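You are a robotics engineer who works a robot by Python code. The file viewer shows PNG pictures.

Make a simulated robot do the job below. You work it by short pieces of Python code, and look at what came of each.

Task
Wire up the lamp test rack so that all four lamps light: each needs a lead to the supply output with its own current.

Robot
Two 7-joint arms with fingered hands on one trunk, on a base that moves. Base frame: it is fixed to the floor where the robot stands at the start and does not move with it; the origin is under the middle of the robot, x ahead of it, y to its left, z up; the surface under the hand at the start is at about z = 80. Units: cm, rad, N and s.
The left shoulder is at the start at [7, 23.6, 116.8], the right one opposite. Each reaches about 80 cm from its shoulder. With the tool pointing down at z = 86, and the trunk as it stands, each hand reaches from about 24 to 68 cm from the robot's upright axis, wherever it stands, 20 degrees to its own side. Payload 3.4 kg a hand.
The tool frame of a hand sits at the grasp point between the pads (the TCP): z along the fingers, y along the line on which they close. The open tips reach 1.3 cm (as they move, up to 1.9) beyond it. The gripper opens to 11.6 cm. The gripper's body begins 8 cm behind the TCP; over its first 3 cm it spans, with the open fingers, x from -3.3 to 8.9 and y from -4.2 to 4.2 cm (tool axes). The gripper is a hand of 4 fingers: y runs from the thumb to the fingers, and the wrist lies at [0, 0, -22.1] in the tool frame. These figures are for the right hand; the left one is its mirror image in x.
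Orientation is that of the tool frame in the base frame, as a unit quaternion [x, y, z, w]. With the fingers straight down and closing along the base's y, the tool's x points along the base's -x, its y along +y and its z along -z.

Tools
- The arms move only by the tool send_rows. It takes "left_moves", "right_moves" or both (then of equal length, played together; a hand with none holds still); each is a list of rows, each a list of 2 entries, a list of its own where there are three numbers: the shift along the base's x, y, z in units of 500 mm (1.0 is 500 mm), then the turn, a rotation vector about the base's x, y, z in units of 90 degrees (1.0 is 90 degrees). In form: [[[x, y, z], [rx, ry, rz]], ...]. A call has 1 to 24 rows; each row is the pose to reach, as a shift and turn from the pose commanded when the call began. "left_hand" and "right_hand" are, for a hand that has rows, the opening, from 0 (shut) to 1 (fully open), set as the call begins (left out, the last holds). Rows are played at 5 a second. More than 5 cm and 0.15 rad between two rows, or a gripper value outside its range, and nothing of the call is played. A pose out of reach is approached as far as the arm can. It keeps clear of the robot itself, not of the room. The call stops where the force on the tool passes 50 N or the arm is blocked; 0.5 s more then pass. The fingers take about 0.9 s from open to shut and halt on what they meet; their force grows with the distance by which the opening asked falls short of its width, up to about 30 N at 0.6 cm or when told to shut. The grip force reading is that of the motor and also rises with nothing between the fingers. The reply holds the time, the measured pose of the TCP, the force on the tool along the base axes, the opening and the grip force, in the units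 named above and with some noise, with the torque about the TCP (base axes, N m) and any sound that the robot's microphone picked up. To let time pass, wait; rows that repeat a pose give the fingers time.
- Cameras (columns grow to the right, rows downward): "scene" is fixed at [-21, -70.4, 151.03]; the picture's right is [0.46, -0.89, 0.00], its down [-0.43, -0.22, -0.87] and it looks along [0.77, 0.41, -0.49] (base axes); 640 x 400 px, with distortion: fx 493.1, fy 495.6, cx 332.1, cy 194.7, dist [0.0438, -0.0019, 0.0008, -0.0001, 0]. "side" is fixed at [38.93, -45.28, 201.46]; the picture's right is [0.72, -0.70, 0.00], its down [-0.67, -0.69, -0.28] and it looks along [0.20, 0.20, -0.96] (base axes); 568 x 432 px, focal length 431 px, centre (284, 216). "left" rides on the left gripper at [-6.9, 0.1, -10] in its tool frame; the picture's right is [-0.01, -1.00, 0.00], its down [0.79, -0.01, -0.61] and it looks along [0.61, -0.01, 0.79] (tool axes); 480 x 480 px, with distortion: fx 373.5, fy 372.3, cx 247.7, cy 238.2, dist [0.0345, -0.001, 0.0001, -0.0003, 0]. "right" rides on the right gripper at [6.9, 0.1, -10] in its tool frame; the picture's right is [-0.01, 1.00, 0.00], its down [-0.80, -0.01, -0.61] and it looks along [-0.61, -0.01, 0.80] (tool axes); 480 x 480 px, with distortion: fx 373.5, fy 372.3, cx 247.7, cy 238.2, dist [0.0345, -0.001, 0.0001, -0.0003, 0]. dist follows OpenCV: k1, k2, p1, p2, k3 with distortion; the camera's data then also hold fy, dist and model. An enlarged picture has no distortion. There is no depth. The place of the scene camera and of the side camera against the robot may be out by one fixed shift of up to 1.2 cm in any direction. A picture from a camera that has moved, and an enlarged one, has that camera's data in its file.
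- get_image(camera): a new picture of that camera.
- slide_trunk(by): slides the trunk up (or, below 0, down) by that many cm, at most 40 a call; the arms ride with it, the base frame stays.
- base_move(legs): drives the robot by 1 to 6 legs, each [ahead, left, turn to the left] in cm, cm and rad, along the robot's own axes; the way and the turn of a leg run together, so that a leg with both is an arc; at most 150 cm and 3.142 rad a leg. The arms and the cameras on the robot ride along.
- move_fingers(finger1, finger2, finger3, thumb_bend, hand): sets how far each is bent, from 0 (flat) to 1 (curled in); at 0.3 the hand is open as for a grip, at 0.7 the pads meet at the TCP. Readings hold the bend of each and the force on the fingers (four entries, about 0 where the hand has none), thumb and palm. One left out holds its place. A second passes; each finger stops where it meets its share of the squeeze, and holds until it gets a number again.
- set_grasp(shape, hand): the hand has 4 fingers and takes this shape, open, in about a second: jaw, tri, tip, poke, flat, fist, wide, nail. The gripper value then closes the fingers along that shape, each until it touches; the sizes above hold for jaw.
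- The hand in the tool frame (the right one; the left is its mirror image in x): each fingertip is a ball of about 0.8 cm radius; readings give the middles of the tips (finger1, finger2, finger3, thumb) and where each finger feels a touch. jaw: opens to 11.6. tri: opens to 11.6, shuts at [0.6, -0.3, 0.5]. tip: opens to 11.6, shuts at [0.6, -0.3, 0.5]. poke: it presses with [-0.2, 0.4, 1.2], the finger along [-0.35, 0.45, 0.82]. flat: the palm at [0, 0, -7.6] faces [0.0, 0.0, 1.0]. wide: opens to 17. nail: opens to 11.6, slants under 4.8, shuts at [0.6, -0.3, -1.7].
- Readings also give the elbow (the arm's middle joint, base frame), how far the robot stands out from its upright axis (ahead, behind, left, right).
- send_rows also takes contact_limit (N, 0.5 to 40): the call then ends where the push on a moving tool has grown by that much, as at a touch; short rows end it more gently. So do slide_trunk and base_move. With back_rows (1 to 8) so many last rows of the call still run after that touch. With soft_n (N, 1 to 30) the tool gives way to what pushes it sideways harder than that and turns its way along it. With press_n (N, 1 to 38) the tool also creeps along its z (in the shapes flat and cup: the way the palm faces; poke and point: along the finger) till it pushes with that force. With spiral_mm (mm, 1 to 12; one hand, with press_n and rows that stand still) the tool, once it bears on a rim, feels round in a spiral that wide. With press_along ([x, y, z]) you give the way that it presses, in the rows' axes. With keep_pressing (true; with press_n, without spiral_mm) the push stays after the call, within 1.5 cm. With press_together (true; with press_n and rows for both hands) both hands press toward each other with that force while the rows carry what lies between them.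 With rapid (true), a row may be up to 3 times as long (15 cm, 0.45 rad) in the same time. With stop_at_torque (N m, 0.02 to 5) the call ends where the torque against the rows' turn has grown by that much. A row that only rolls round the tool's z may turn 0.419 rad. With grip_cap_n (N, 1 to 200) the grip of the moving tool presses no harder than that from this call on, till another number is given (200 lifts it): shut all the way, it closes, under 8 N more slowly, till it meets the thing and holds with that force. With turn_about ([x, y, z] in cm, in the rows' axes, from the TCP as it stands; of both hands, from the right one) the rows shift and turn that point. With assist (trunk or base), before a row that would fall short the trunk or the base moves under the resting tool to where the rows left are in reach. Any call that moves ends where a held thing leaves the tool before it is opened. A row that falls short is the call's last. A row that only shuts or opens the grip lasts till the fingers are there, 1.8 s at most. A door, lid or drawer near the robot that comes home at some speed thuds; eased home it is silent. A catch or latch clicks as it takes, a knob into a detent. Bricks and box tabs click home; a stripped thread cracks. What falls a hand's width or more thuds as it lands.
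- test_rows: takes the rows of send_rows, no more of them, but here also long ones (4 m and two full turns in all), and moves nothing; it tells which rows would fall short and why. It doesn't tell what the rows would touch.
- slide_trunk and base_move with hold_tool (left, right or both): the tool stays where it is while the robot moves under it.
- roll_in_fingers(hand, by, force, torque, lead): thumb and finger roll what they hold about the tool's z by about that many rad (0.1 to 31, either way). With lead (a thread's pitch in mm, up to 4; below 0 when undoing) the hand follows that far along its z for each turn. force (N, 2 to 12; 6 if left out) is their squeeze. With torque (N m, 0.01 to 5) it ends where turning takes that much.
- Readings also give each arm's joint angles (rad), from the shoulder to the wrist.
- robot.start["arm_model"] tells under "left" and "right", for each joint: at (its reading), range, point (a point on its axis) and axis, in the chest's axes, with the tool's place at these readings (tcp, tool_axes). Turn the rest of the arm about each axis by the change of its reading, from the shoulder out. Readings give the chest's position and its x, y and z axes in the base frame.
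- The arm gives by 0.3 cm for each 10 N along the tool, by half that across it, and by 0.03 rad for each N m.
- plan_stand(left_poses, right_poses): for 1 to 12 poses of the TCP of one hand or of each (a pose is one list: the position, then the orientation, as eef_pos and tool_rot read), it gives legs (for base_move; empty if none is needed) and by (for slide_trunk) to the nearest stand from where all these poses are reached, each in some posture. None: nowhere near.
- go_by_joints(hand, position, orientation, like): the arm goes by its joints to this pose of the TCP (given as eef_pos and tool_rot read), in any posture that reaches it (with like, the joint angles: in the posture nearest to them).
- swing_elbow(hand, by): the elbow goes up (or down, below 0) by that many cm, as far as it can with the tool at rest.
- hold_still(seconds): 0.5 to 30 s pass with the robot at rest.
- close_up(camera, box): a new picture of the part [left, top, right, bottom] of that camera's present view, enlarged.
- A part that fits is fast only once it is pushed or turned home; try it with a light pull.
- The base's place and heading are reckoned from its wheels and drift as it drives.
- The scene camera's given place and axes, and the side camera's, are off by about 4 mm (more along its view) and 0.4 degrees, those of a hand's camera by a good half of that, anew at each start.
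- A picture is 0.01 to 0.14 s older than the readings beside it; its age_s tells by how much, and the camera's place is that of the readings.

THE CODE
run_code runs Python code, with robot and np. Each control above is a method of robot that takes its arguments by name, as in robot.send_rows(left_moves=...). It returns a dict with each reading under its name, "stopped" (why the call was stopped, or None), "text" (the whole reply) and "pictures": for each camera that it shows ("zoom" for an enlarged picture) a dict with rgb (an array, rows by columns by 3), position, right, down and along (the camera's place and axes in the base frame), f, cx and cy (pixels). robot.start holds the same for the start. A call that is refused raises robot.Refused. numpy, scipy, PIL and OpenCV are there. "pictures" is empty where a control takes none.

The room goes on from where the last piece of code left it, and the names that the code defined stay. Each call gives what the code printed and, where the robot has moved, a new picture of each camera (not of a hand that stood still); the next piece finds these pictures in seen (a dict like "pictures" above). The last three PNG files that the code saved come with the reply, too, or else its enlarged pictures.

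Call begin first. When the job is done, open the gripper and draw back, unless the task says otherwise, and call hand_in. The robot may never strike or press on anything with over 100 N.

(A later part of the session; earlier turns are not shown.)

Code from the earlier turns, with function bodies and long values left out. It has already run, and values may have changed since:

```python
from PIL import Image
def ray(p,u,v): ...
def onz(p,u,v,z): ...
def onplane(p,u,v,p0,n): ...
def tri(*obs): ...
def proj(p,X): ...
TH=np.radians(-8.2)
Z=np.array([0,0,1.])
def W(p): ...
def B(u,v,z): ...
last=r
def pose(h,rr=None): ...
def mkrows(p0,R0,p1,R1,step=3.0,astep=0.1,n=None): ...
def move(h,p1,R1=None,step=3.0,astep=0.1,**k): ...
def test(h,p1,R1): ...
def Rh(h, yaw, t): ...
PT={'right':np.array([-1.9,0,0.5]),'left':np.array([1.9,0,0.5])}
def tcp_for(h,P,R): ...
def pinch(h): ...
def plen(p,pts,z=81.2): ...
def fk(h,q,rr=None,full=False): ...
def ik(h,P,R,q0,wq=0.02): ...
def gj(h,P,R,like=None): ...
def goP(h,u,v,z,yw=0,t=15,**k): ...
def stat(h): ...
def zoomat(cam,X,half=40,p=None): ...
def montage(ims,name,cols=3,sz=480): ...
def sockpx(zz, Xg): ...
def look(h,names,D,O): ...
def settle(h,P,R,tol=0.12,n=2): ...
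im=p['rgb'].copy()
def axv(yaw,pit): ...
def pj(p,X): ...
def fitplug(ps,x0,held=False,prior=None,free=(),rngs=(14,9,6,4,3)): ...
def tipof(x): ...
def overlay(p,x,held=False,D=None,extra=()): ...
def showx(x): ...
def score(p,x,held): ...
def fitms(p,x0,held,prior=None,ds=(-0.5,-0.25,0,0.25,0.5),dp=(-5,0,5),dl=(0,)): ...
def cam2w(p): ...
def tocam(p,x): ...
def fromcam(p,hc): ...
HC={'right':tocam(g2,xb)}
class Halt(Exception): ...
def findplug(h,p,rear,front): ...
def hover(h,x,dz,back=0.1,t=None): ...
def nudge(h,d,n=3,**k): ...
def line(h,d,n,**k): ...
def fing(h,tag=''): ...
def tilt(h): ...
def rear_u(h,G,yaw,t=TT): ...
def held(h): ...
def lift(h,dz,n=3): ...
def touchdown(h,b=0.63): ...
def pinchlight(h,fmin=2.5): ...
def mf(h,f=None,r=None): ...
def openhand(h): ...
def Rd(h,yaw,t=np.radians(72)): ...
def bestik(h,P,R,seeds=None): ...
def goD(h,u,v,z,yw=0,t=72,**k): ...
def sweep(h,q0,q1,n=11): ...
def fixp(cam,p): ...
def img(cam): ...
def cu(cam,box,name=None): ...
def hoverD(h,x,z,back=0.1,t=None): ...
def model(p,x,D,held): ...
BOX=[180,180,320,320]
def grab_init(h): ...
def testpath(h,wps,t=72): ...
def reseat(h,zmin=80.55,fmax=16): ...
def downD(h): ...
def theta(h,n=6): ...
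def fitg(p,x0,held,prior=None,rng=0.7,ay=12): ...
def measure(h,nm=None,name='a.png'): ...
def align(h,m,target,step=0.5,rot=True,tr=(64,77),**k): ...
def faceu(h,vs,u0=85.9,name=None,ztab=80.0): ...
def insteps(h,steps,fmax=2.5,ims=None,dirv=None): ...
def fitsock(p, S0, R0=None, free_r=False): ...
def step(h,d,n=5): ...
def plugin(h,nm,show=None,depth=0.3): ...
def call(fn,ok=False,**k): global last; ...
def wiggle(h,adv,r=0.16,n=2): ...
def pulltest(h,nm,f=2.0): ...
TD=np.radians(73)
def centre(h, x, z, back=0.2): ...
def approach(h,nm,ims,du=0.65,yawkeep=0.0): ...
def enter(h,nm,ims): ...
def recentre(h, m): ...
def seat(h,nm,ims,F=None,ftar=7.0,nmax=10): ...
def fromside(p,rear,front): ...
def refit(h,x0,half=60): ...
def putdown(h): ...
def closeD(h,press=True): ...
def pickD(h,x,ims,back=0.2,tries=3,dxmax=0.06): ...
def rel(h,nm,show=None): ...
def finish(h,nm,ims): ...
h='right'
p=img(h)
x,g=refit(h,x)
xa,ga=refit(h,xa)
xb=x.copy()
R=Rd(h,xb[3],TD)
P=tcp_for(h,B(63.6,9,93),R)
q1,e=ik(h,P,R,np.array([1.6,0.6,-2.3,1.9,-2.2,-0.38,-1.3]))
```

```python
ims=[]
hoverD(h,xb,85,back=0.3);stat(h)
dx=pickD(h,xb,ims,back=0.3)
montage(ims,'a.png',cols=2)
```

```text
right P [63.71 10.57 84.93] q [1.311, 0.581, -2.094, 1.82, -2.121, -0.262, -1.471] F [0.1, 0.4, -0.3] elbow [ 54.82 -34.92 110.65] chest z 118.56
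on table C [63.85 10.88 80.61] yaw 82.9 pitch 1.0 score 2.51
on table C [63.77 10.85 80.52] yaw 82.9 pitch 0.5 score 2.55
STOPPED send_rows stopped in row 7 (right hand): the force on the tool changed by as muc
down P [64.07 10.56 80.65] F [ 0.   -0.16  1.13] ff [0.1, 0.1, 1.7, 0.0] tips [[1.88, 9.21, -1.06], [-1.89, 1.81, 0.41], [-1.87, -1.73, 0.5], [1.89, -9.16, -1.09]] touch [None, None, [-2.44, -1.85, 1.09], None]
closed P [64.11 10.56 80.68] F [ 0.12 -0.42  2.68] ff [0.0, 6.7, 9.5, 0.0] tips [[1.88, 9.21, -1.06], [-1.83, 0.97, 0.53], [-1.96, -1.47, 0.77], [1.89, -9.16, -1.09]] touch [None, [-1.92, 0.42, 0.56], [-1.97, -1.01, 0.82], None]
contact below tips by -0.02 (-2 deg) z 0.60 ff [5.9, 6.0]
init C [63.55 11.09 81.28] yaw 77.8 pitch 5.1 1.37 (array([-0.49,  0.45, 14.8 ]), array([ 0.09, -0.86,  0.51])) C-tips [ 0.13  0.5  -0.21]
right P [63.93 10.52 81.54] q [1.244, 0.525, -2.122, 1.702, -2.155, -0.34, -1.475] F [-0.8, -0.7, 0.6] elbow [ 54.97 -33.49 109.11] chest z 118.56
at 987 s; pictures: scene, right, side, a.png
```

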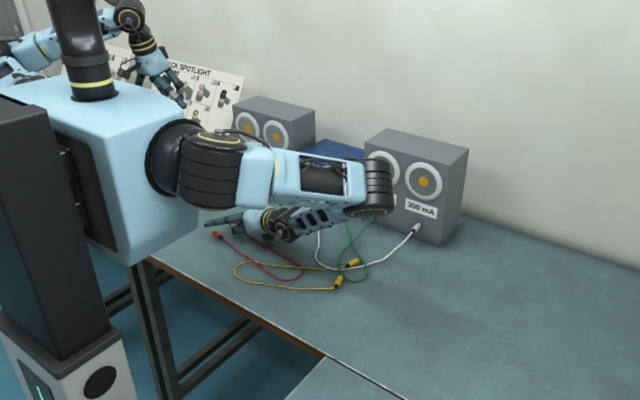

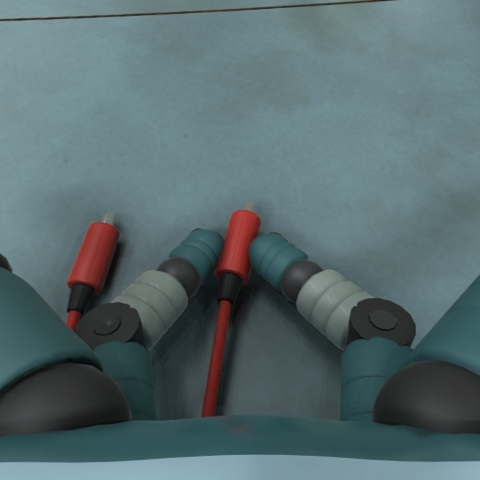

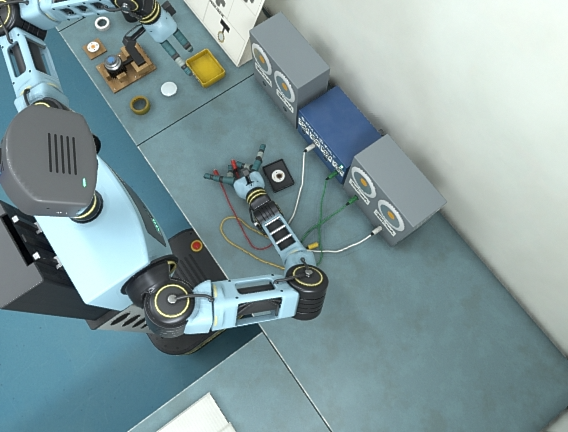

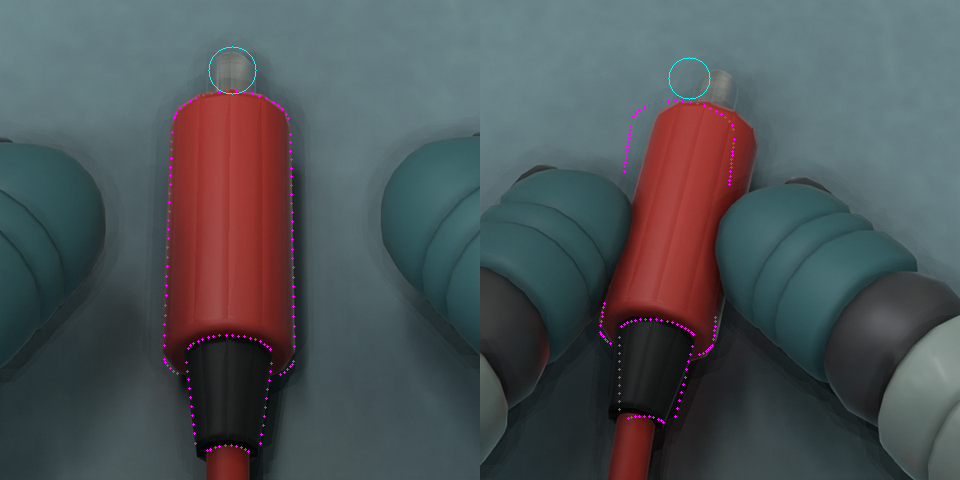

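```python
line(h,-Z*0.7,4,ok=True);fing(h)
mf(h,0.61);line(h,Z*0.8,3,ok=True);call('hold_still',seconds=0.5)
x,g=refit(h,np.r_[B(63.5,10.9,80.62),TH+np.radians(76),0])
Image.fromarray(overlay(g,x)).save('a.png')
p_,R_=pose(h);print('roll of y axis',np.degrees(np.arcsin(R_.apply([0,1,0])[2])))
```

```text
P [63.99 10.45 81.03] F [ 0.44 -0.24  0.5 ] ff [0.0, 6.0, 6.0, 0.0] tips [[1.88, 9.21, -1.06], [-1.93, 0.72, 0.38], [-1.94, -1.73, 0.68], [1.89, -9.16, -1.09]] touch [None, [-1.79, 0.14, 0.48], [-1.95, -1.06, 0.71], None]
on table C [63.65 10.96 80.67] yaw 74.6 pitch 0.8 score 2.55
roll of y axis 0.4325362343589953
at 990 s; pictures: scene, side, a.png
```

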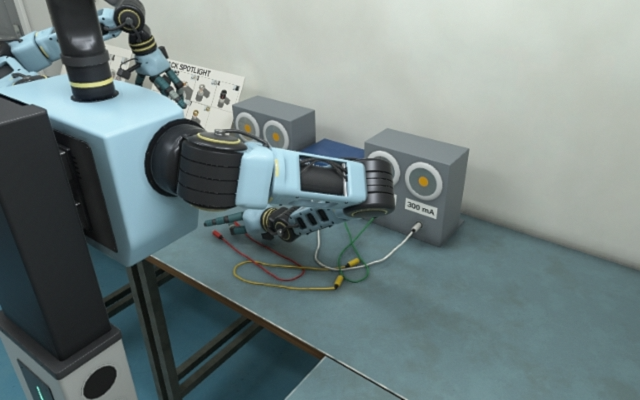

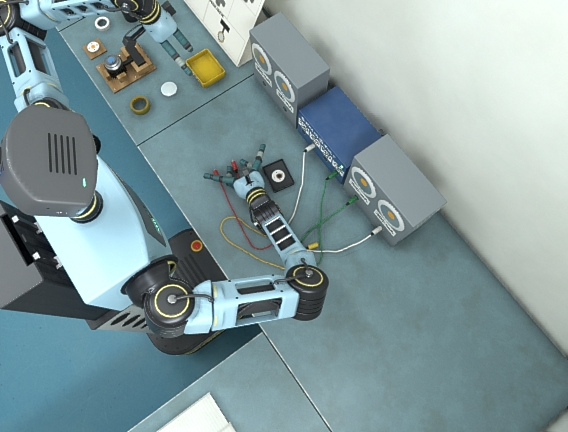

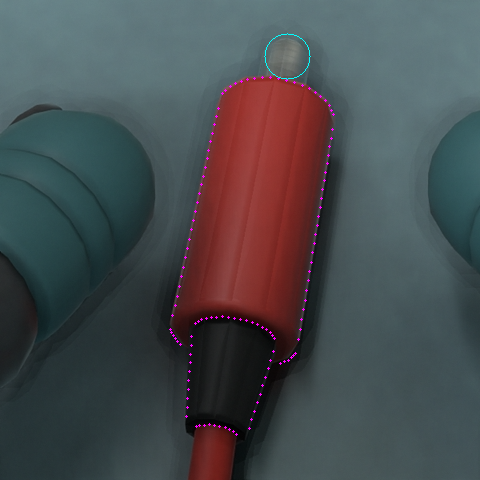

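```python
def sideerr(h,x):
    x,g=refit(h,x);t_,R=pose(h);Pp=t_+R.apply(PT[h]);a=axv(x[3],0);n=np.cross(Z,a)
    e=(x[:3]-Pp)@n;print('side error %.2f'%e,'along %.2f'%((x[:3]-Pp)@a),'incam',tocam(g,x)[0]);return x,g,e,n
def pickE(h,x,ims,back=0.3,first=True):
    mf(h,0.61)
    if first: hoverD(h,x,82.3,back=back);x,g=refit(h,x)
    hoverD(h,x,81.6,back=back);x,g=centre(h,x,81.6,back=back)
    line(h,-Z*(pinch(h)[2]-81.0),3,ok=True);call('hold_still',seconds=0.5)
    for i in range(3):
        x,g,e,n=sideerr(h,x)
        if abs(e)<0.07: break
        nudge(h,n*e,4)
    mf(h,0.63)
    for i in range(8):
        rr=nudge(h,[0,0,-0.09],4,ok=True)
        if max(rr[h+'_finger forces'][1:3])>0.5: break
        if rr.get(h+'_mean force',[0,0,0])[2]>2.5: fing(h,'other touch');raise Halt('something else touches')
    fing(h,'down');x,g,e,n=sideerr(h,x)
    dx=closeD(h)
    if dx is None: raise Halt('no grip')
    ims.append(overlay(g,x));ims.append(grab_init(h));stat(h);return dx
ims=[]
dx=pickE(h,x,ims,back=0.3,first=False)
montage(ims,'a.png',cols=2)
```

```text
on table C [63.63 10.74 80.51] yaw 74.7 pitch 0.7 score 2.55
on table C [63.71 10.98 80.56] yaw 74.7 pitch 0.5 score 2.45
on table C [63.69 10.84 80.56] yaw 74.7 pitch 0.7 score 2.52
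on table C [63.56 10.83 80.61] yaw 74.6 pitch 0.7 score 2.42
side error -0.03 along 0.18 incam [ 0.1   0.61 14.62]
down P [63.48 10.49 80.7 ] F [-0.21 -0.48  2.33] ff [0.0, 2.8, 0.3, 0.0] tips [[1.88, 9.21, -1.06], [-2.01, 1.77, 0.6], [-1.88, -1.82, 0.43], [1.89, -9.16, -1.09]] touch [None, [-2.44, 1.93, 1.32], [-2.63, -1.86, 0.7], None]
on table C [63.58 10.75 80.5 ] yaw 74.6 pitch 0.6 score 2.43
side error -0.03 along 0.28 incam [ 0.11  0.42 14.39]
closed P [63.52 10.63 80.75] F [-0.24 -0.54  3.52] ff [0.1, 4.3, 6.0, 0.1] tips [[1.88, 9.21, -1.06], [-1.96, 1.26, 0.56], [-1.85, -1.17, 0.76], [1.89, -9.16, -1.09]] touch [None, [-2.03, 0.74, 0.69], [-2.11, -0.79, 0.9], None]
contact below tips by 0.01 (1 deg) z 0.57 ff [5.2, 5.0]
init C [63.82 11.06 81.16] yaw 77.9 pitch 0.4 1.63 (array([ 0.16,  0.41, 14.76]), array([-0.06, -0.82,  0.58])) C-tips [-0.02  0.47 -0.56]
right P [63.59 10.57 81.71] q [0.846, 0.651, -1.696, 1.801, -1.998, -0.075, -1.871] F [0.6, 0.1, 0.3] elbow [ 49.3  -36.21 102.66] chest z 118.49
at 1007 s; pictures: scene, right, side, a.png
```

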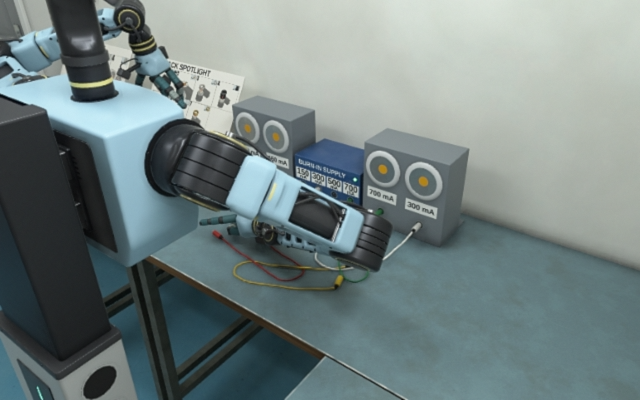

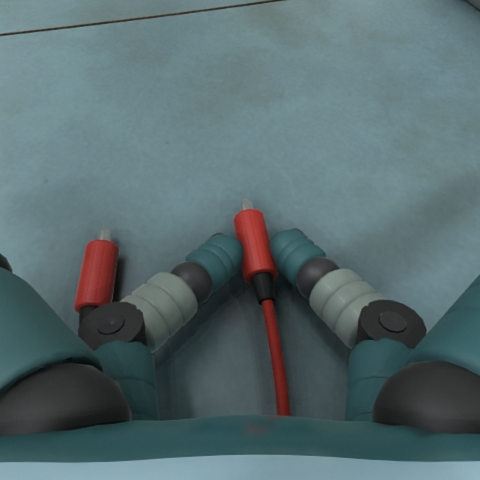

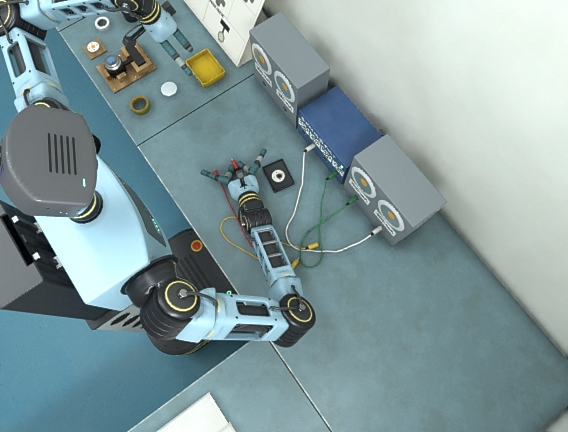

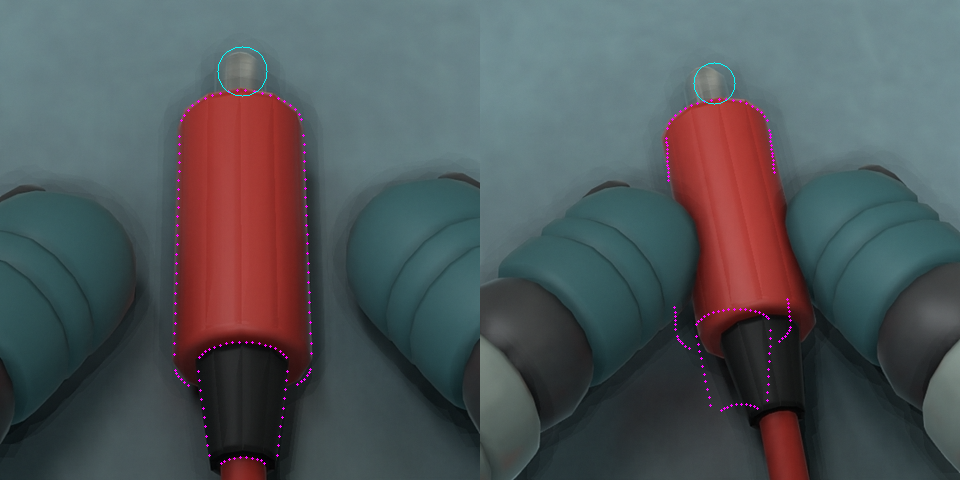

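```python
lift(h,3.0,4)
call('swing_elbow',hand=h,by=9,ok=True);stat(h);fing(h)
def refind(h):
    g=cu(h,BOX);x0=fromcam(g,HC[h]);best=None
    for dy in (-12,-6,0,6,12):
        y=x0.copy();y[3]+=np.radians(dy)
        x,s=fitg(g,y,True,rng=0.5,ay=5)
        if best is None or s>best[1]: best=(x,s)
    x,s=max(best,fitms(g,best[0],True,ds=(-0.3,0,0.3),dp=(0,)),key=lambda t:t[1])
    HC[h]=tocam(g,x);t_,R=pose(h);a=R.apply([0,0,1])
    print(showx(x),'score %.2f'%s,'incam',HC[h],'yaw in hand %.1f'%np.degrees((x[3]-np.arctan2(a[1],a[0])+np.pi)%(2*np.pi)-np.pi))
    return overlay(g,x,True)
Image.fromarray(refind(h)).save('a.png')
```

```text
NEW {'right hand out of reach, approached as far as the arm can': 'row 1'}
right P [63.53 10.76 84.55] q [0.77, 0.693, -1.545, 1.904, -2.164, 0.059, -1.737] F [0.1, -0.7, 0.7] elbow [ 47.59 -36.87 102.15] chest z 118.33
 P [63.53 10.76 84.55] F [ 0.2  -0.68  0.7 ] ff [0.0, 5.2, 5.2, 0.0] tips [[1.88, 9.21, -1.06], [-1.82, 1.42, 0.79], [-1.9, -0.95, 0.37], [1.89, -9.16, -1.09]] touch [None, [-1.85, 0.96, 0.59], [-1.85, -0.37, 0.52], None]
C [63.75 11.09 84.47] yaw 84.7 pitch 3.7 score 3.78 incam (array([ 0.3 ,  0.43, 14.55]), array([-0.18, -0.83,  0.52])) yaw in hand 10.0
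at 1010 s; pictures: scene, right, side, a.png
```

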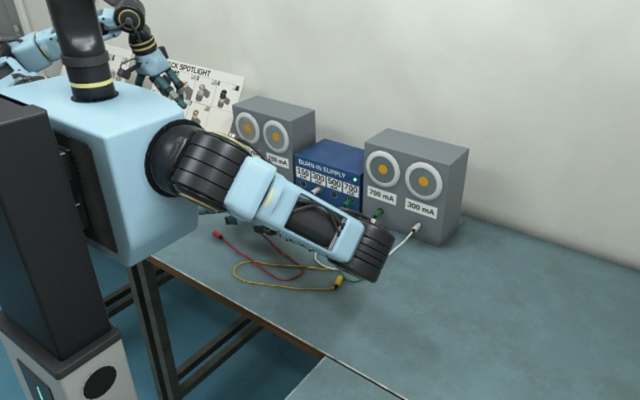

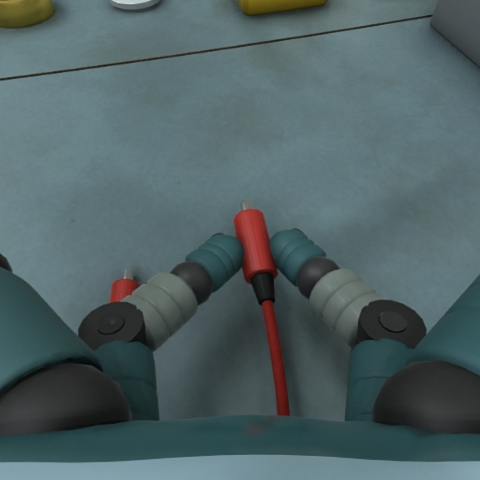

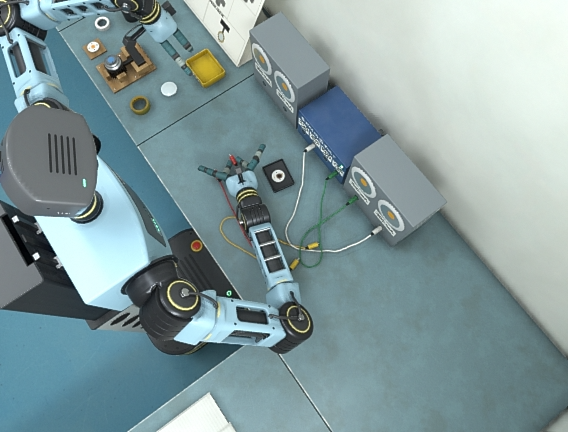

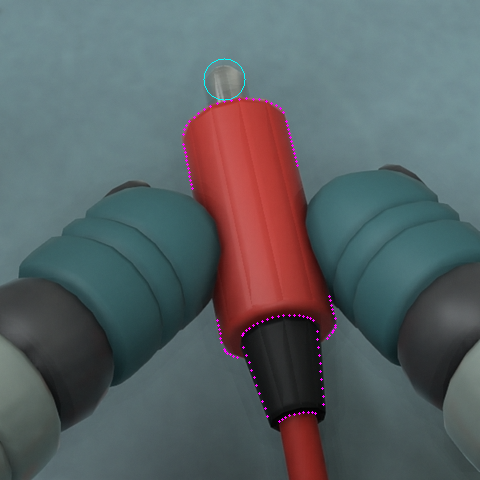

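```python
goD(h,64.5,14,88,70,t=73,step=0.9,astep=0.05,ok=True);stat(h);fing(h)
P,R=pose(h)
q1,e=ik(h,P,R,np.array([1.5,0.5,-2.2,1.8,-1.5,-0.38,-1.8]));print(q1,e)
sweep(h,last['right_joint angles'],q1,7)
```

```text
right P [64.43 14.04 88.02] q [0.525, 0.55, -1.23, 1.953, -2.459, 0.332, -1.581] F [0.3, 0.6, 0.0] elbow [ 45.26 -33.66  98.07] chest z 118.6
 P [64.43 14.04 88.02] F [0.21 0.64 0.  ] ff [0.0, 5.2, 5.1, 0.0] tips [[1.88, 9.21, -1.06], [-1.82, 1.42, 0.79], [-1.95, -0.87, 0.47], [1.89, -9.16, -1.09]] touch [None, [-1.98, 0.92, 0.57], [-1.9, -0.43, 0.46], None]
[ 1.43  0.45 -2.17  1.95 -0.88 -0.46 -2.49] 0.0009400043787460063
0.0 tcp [64. 14. 90.] wrist [57. -6. 97.] elbow [ 45. -34.  98.]
0.2 tcp [61. 17. 93.] wrist [57. -4. 97.] elbow [ 48. -33. 100.]
0.3 tcp [58. 19. 94.] wrist [56. -3. 97.] elbow [ 50. -33. 102.]
0.5 tcp [57. 19. 95.] wrist [56. -3. 97.] elbow [ 53. -32. 104.]
0.7 tcp [58. 19. 94.] wrist [56. -3. 97.] elbow [ 54. -32. 107.]
0.8 tcp [60. 17. 92.] wrist [56. -4. 97.] elbow [ 56. -31. 110.]
1.0 tcp [64. 14. 90.] wrist [57. -6. 97.] elbow [ 57. -31. 113.]
at 1012 s; pictures: scene, right, side
```

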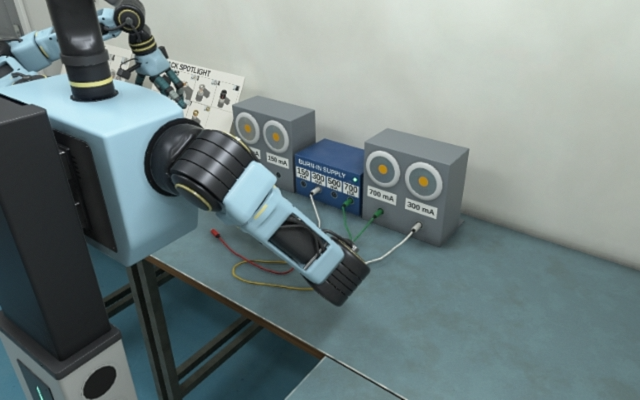

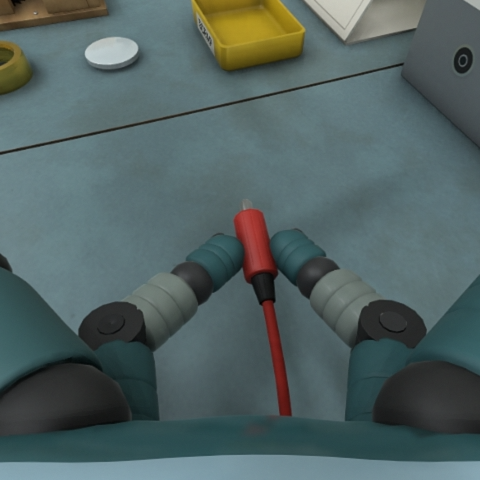

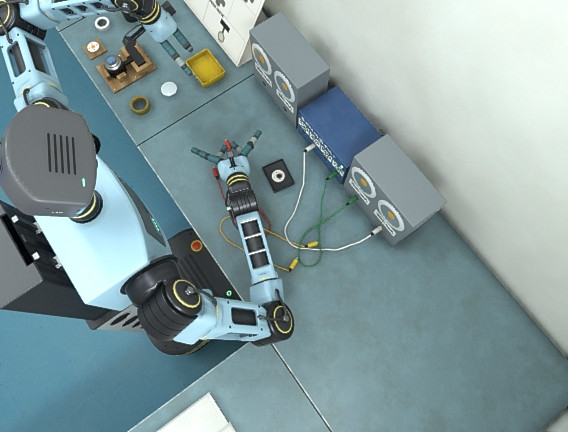

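```python
gj(h,P,R,q1);stat(h);fing(h);theta(h,3)
im=refind(h)
montage([im,img(h)['rgb']],'a.png',cols=2)
cu('side',[180,120,380,300],'b.png')
```

```text
Traceback (most recent call last):
  File "code109", line 1, in <module>
    gj(h,P,R,q1);stat(h);fing(h);theta(h,3)
    ~~^^^^^^^^^^
  File "code8", line 5, in gj
    return call('go_by_joints',**k)
  File "code60", line 5, in call
    rr=getattr(robot,fn)(**k)
Refused: it found no way there; nothing moved
at 1012 s; pictures: scene, side
```

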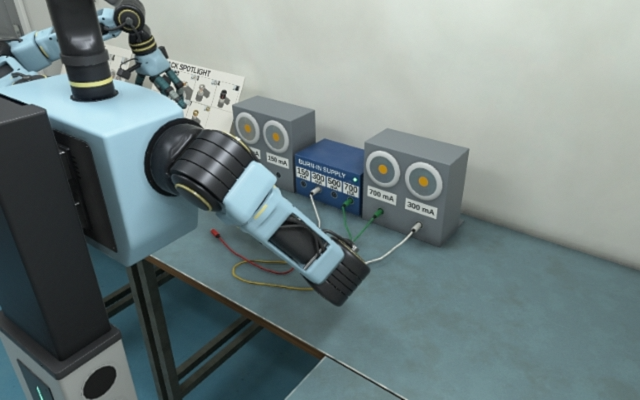

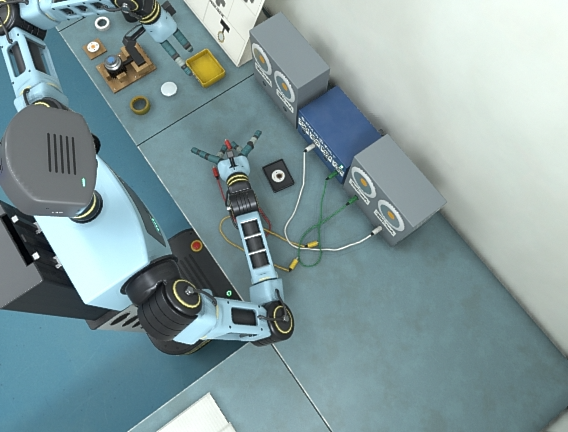

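```python
goD(h,63.8,12,92,80,t=73,step=0.9,astep=0.05,ok=True);stat(h);fing(h)
P,R=pose(h);qc=np.array(last['right_joint angles'])
for s in ([1.2,0.7,-1.8,2,-2.1,-0.1,-1.5],[1.5,0.6,-2.1,2,-2.1,-0.2,-1.4],[1.8,0.5,-2.4,2,-2.1,-0.4,-1.2]):
    q1,e=ik(h,P,R,np.array(s));print(np.round(q1,2),e)
q1,e=ik(h,P,R,np.array([1.5,0.6,-2.1,2,-2.1,-0.2,-1.4]))
sweep(h,qc,q1,7)
```

```text
right P [63.86 11.89 92.04] q [1.014, 0.707, -1.593, 2.014, -1.885, 0.14, -1.817] F [0.3, -0.5, -0.8] elbow [ 50.84 -37.31 106.61] chest z 118.6
 P [63.86 11.89 92.04] F [ 0.37 -0.45 -0.8 ] ff [0.0, 5.2, 5.1, 0.1] tips [[1.88, 9.21, -1.06], [-1.82, 1.42, 0.79], [-1.95, -0.87, 0.47], [1.89, -9.16, -1.09]] touch [None, [-1.84, 0.91, 0.56], [-1.92, -0.43, 0.41], None]
[ 1.03  0.71 -1.6   2.01 -1.82  0.13 -1.87] 5.55914863798213e-05
[ 1.05  0.71 -1.63  2.01 -1.84  0.12 -1.84] 5.956032794019426e-05
[ 1.38  0.65 -1.98  2.01 -1.32 -0.13 -2.18] 0.0014310664405216126
0.0 tcp [64. 12. 94.] wrist [ 60.  -9. 100.] elbow [ 51. -37. 107.]
0.2 tcp [64. 12. 94.] wrist [ 60.  -9. 100.] elbow [ 51. -37. 107.]
0.3 tcp [64. 12. 94.] wrist [ 60.  -9. 100.] elbow [ 51. -37. 107.]
0.5 tcp [64. 12. 94.] wrist [ 60.  -9. 100.] elbow [ 51. -37. 107.]
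0.7 tcp [64. 12. 94.] wrist [ 60.  -9. 100.] elbow [ 51. -37. 107.]
0.8 tcp [64. 12. 94.] wrist [ 60.  -9. 100.] elbow [ 51. -37. 107.]
1.0 tcp [64. 12. 94.] wrist [ 60.  -9. 100.] elbow [ 51. -37. 107.]
at 1014 s; pictures: scene, right, side
```

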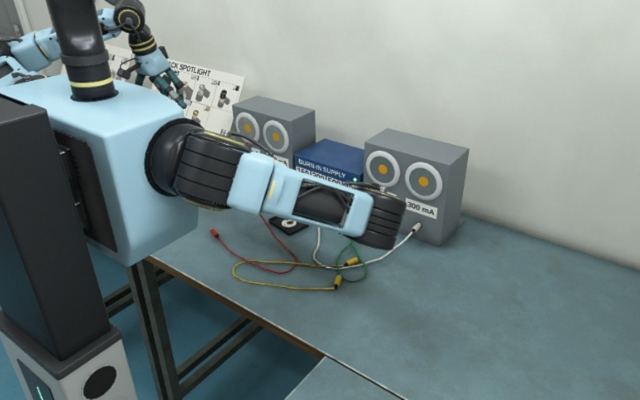

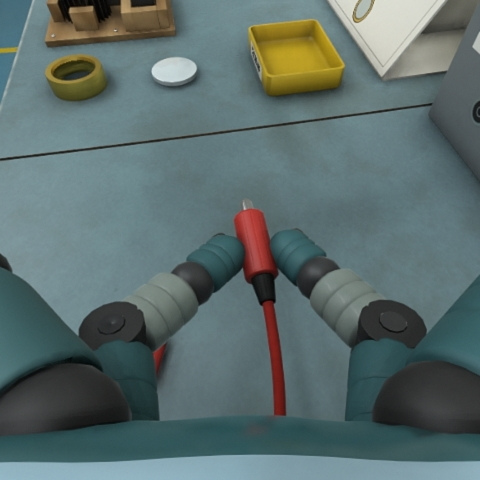

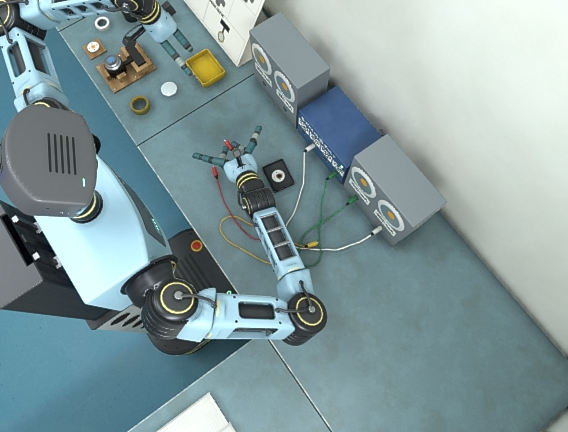

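```python
q1,e=ik(h,P,R,np.array([1.65,0.55,-2.25,2.0,-1.6,-0.33,-1.8]),wq=0.3);print(np.round(q1,2),e)
sweep(h,qc,q1,7)
gj(h,P,R,q1);stat(h);fing(h);theta(h,3)
testpath(h,[(64,17,90,70),(68,24,87,55),(74,18,87,20),(80,8,86,-5),(84,6.2,84.6,-5)],t=73)
```

```text
[ 1.61  0.54 -2.23  2.01 -1.37 -0.32 -1.98] 0.0076652091042153665
0.0 tcp [64. 12. 94.] wrist [ 60.  -9. 100.] elbow [ 51. -37. 107.]
0.2 tcp [63. 13. 95.] wrist [ 60.  -8. 101.] elbow [ 52. -37. 108.]
0.3 tcp [62. 14. 95.] wrist [ 59.  -7. 101.] elbow [ 54. -36. 110.]
0.5 tcp [62. 14. 95.] wrist [ 59.  -7. 100.] elbow [ 55. -35. 112.]
0.7 tcp [62. 14. 95.] wrist [ 59.  -8. 100.] elbow [ 55. -35. 114.]
0.8 tcp [63. 13. 94.] wrist [ 60.  -8. 100.] elbow [ 56. -34. 116.]
1.0 tcp [64. 12. 94.] wrist [ 60.  -9. 100.] elbow [ 56. -34. 118.]
Traceback (most recent call last):
  File "code111", line 3, in <module>
    gj(h,P,R,q1);stat(h);fing(h);theta(h,3)
    ~~^^^^^^^^^^
  File "code8", line 5, in gj
    return call('go_by_joints',**k)
  File "code60", line 5, in call
    rr=getattr(robot,fn)(**k)
Refused: it found no way there; nothing moved
at 1014 s; pictures: scene, side
```

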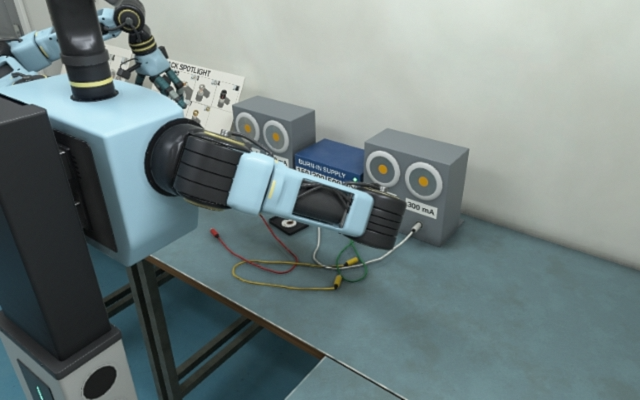

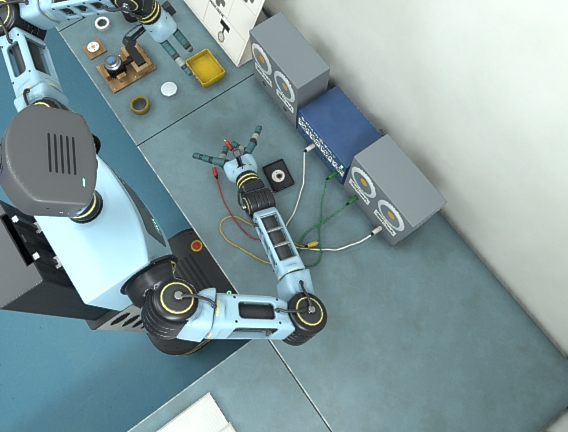

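```python
def jrows(h,dq,n):
    qc=np.array(last[h+'_joint angles']);P0,R0=fk(h,qc);rows=[]
    for i in range(1,n+1):
        P,R=fk(h,qc+np.array(dq)*i/n);rows.append([list(map(float,(P-P0)/50)),list(map(float,(R*R0.inv()).as_rotvec()/(np.pi/2)))])
    a=W(R.apply([0,0,1]));print('end',W(P+R.apply(PT[h])),'heading %.0f pitch %.0f'%(np.degrees(np.arctan2(a[1],a[0])),np.degrees(np.arcsin(a[2]))),'roll %.0f'%np.degrees(np.arcsin(R.apply([0,1,0])[2])))
    return rows
rows=jrows(h,[0,0,0,0,0,-0.4,0],12)
print(robot.test_rows(right_moves=rows)['text'])
```

```text
end [ 66.08  13.18 100.67] heading 74 pitch 5 roll 1
every row is in reach
right fingertips at the last pose, as now bent (base frame): [[75.0, -2.2, 104.4], [68.9, 2.9, 100.7], [66.6, 3.6, 100.6], [58.2, 5.3, 104.2]]
at 1014 s; pictures: scene, side
```

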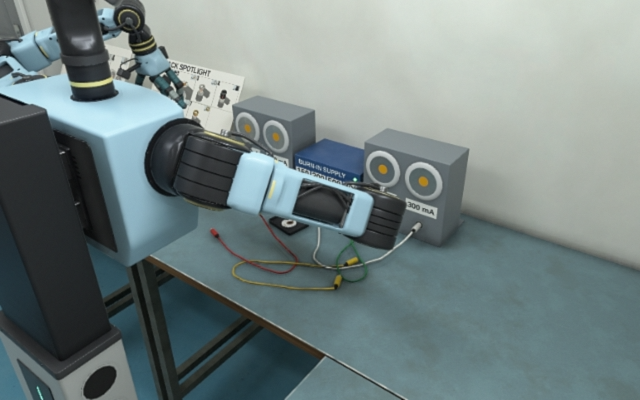

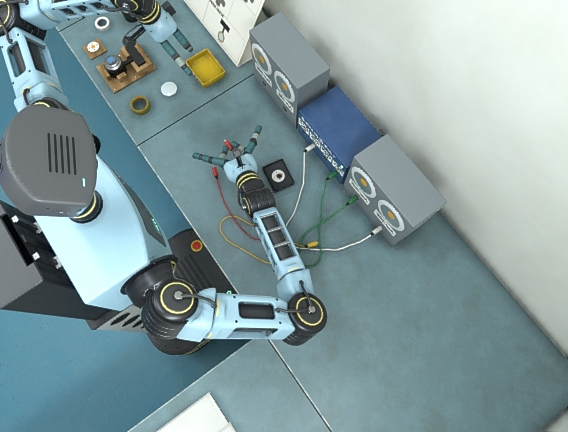

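```python
goD(h,64,13,93,75,t=86,step=0.6,astep=0.03,ok=True);stat(h)
if last['right_joint angles'][5]<-0.15:
    call('swing_elbow',hand=h,by=8,ok=True);stat(h)
fing(h)
testpath(h,[(66,20,91,55),(69,24,88,40),(74,18,87,20),(80,8,86,-5),(84,6.2,84.6,-5)],t=73)
```

```text
right P [63.99 13.03 92.95] q [0.88, 0.689, -1.585, 1.974, -1.927, -0.133, -1.888] F [-0.5, 0.5, 0.5] elbow [ 49.39 -37.04 103.93] chest z 118.6
 P [63.99 13.03 92.95] F [-0.57  0.42  0.5 ] ff [0.0, 5.2, 5.1, 0.0] tips [[1.88, 9.21, -1.06], [-1.82, 1.42, 0.79], [-1.95, -0.87, 0.47], [1.89, -9.16, -1.09]] touch [None, [-1.85, 0.85, 0.63], [-1.94, -0.44, 0.45], None]
every row is in reach
right fingertips at the last pose, as now bent (base frame): [[81.5, -14.7, 88.8], [83.9, -7.4, 84.6], [84.1, -5.0, 84.6], [85.7, 3.2, 88.7]]
at 1016 s; pictures: scene, right, side
```

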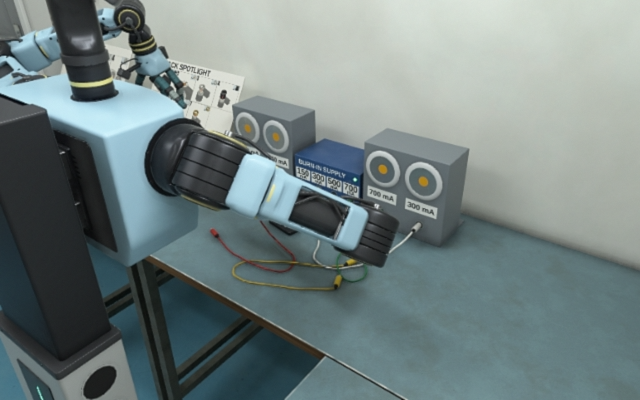

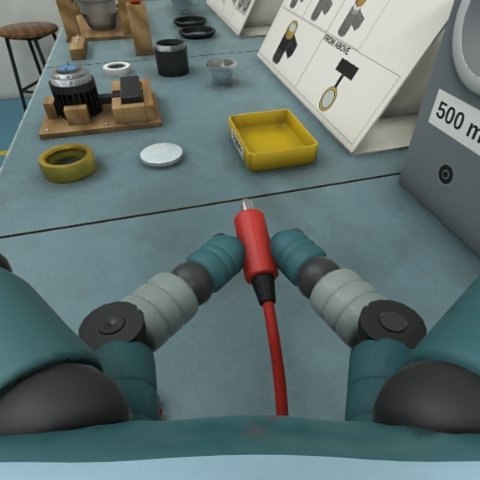

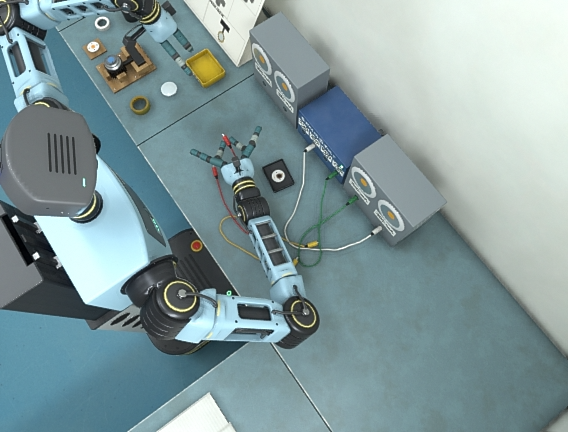

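```python
goD(h,64.5,14,92.5,68,t=90,step=0.6,astep=0.03,ok=True);stat(h)
call('swing_elbow',hand=h,by=9,ok=True);stat(h)
goD(h,66,20,90,58,t=80,step=0.7,astep=0.04,ok=True);stat(h);fing(h)
goD(h,69,25,88,45,t=75,step=0.7,astep=0.04,ok=True);stat(h);fing(h)
im=refind(h)
montage([im,img(h)['rgb']],'a.png',cols=2)
cu('scene',[190,190,400,310],'b.png')
```

```text
right P [64.53 14.01 92.51] q [0.442, 0.583, -1.213, 1.955, -1.929, -0.016, -2.176] F [0.2, 0.2, -0.3] elbow [ 42.86 -34.71  97.01] chest z 118.61
right P [64.51 14.02 92.55] q [1.021, 0.609, -1.827, 1.962, -1.395, -0.454, -2.365] F [-0.4, 0.3, 0.4] elbow [ 51.86 -35.6  105.66] chest z 118.55
right P [65.93 19.99 89.91] q [1.218, 0.265, -2.002, 1.852, -0.658, -0.735, -2.786] F [-0.2, 0.1, -0.8] elbow [ 56.9  -26.47 108.36] chest z 118.73
 P [65.93 19.99 89.91] F [-0.21  0.07 -0.8 ] ff [0.1, 5.1, 5.1, 0.0] tips [[1.88, 9.21, -1.06], [-1.82, 1.42, 0.79], [-1.88, -0.93, 0.34], [1.89, -9.16, -1.09]] touch [None, [-1.88, 0.92, 0.64], [-1.9, -0.27, 0.48], None]
right P [68.95 24.84 88.1 ] q [1.307, -0.084, -2.08, 1.592, -0.295, -0.972, -2.747] F [0.1, 0.3, -0.4] elbow [ 57.93 -17.2  110.09] chest z 118.76
 P [68.95 24.84 88.1 ] F [ 0.06  0.31 -0.4 ] ff [0.1, 5.1, 5.1, 0.1] tips [[1.88, 9.21, -1.06], [-1.82, 1.42, 0.79], [-1.88, -0.93, 0.34], [1.89, -9.16, -1.09]] touch [None, [-1.92, 0.87, 0.63], [-1.92, -0.26, 0.5], None]
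C [69.61 24.99 87.79] yaw 55.9 pitch 9.0 score 3.83 incam (array([ 0.33,  0.43, 14.63]), array([-0.19, -0.86,  0.47])) yaw in hand 10.8
at 1025 s; pictures: scene, right, side, a.png, b.png
```

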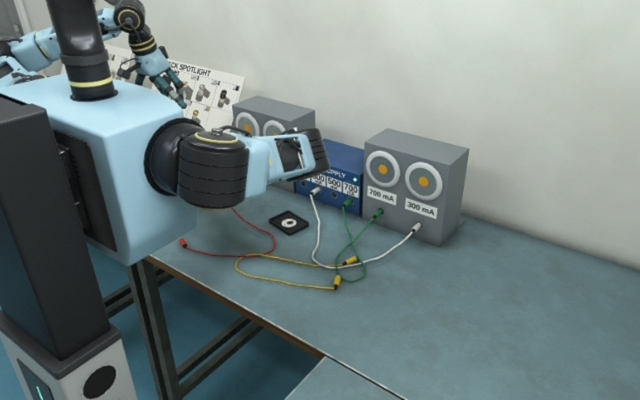

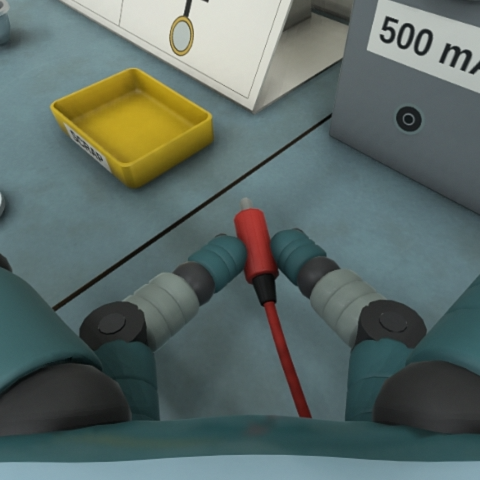

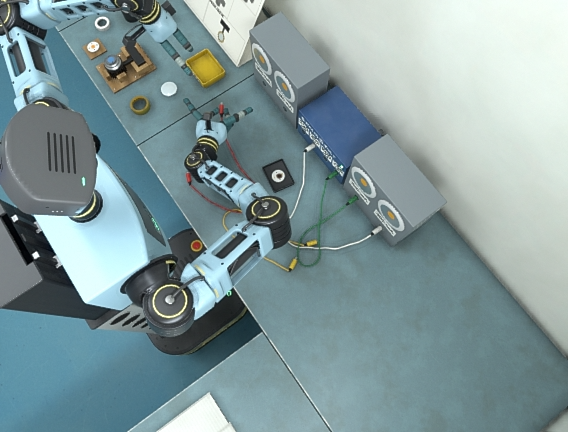

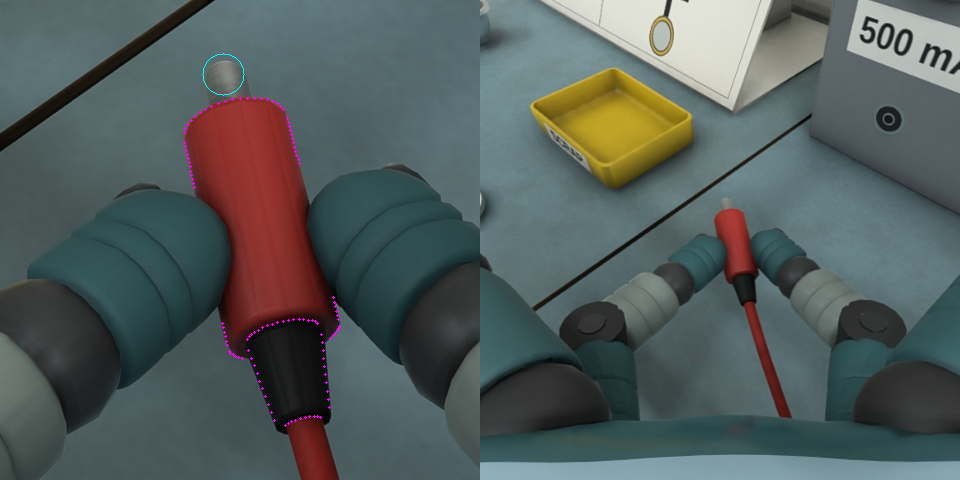

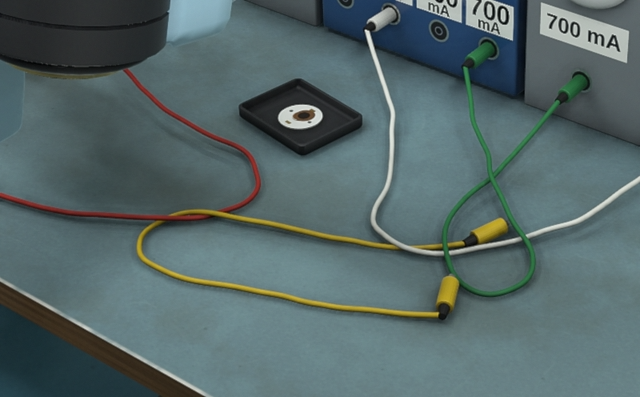

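```python
psc=img('scene');print('free red plug',W(onz(psc,183,243,80.6)))
goD(h,75,18,87.5,18,t=73,step=0.7,astep=0.04,ok=True);stat(h);fing(h)
goD(h,79,8,86,-3,t=72,step=0.7,astep=0.04,ok=True);stat(h);fing(h)
im=refind(h)
montage([im,img(h)['rgb']],'a.png',cols=2)
cu('scene',[170,190,380,310],'b.png')
```

```text
free red plug [50.43 17.32 80.6 ]
right P [75.18 18.12 87.43] q [1.232, -0.11, -2.002, 1.492, -0.11, -1.328, -2.796] F [0.0, 0.5, 0.2] elbow [ 56.71 -16.14 108.43] chest z 118.76
 P [75.18 18.12 87.43] F [-0.07  0.49  0.2 ] ff [0.0, 5.2, 5.1, 0.0] tips [[1.88, 9.21, -1.06], [-1.82, 1.42, 0.79], [-1.96, -0.84, 0.33], [1.89, -9.16, -1.09]] touch [None, [-1.88, 0.87, 0.59], [-1.83, -0.34, 0.54], None]
right P [78.9   8.01 86.01] q [1.18, -0.017, -1.953, 1.464, -0.047, -1.557, -2.74] F [-0.3, -0.5, 0.4] elbow [ 56.68 -18.72 107.28] chest z 118.76
 P [78.9   8.01 86.01] F [-0.23 -0.54  0.4 ] ff [0.0, 5.1, 5.1, 0.0] tips [[1.88, 9.21, -1.06], [-1.82, 1.42, 0.79], [-1.96, -0.84, 0.33], [1.89, -9.16, -1.09]] touch [None, [-1.94, 0.87, 0.65], [-1.8, -0.31, 0.44], None]
C [79.36  7.72 85.66] yaw 7.0 pitch 7.1 score 3.91 incam (array([ 0.34,  0.43, 14.64]), array([-0.18, -0.87,  0.45])) yaw in hand 10.5
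at 1032 s; pictures: scene, right, side, a.png, b.png
```

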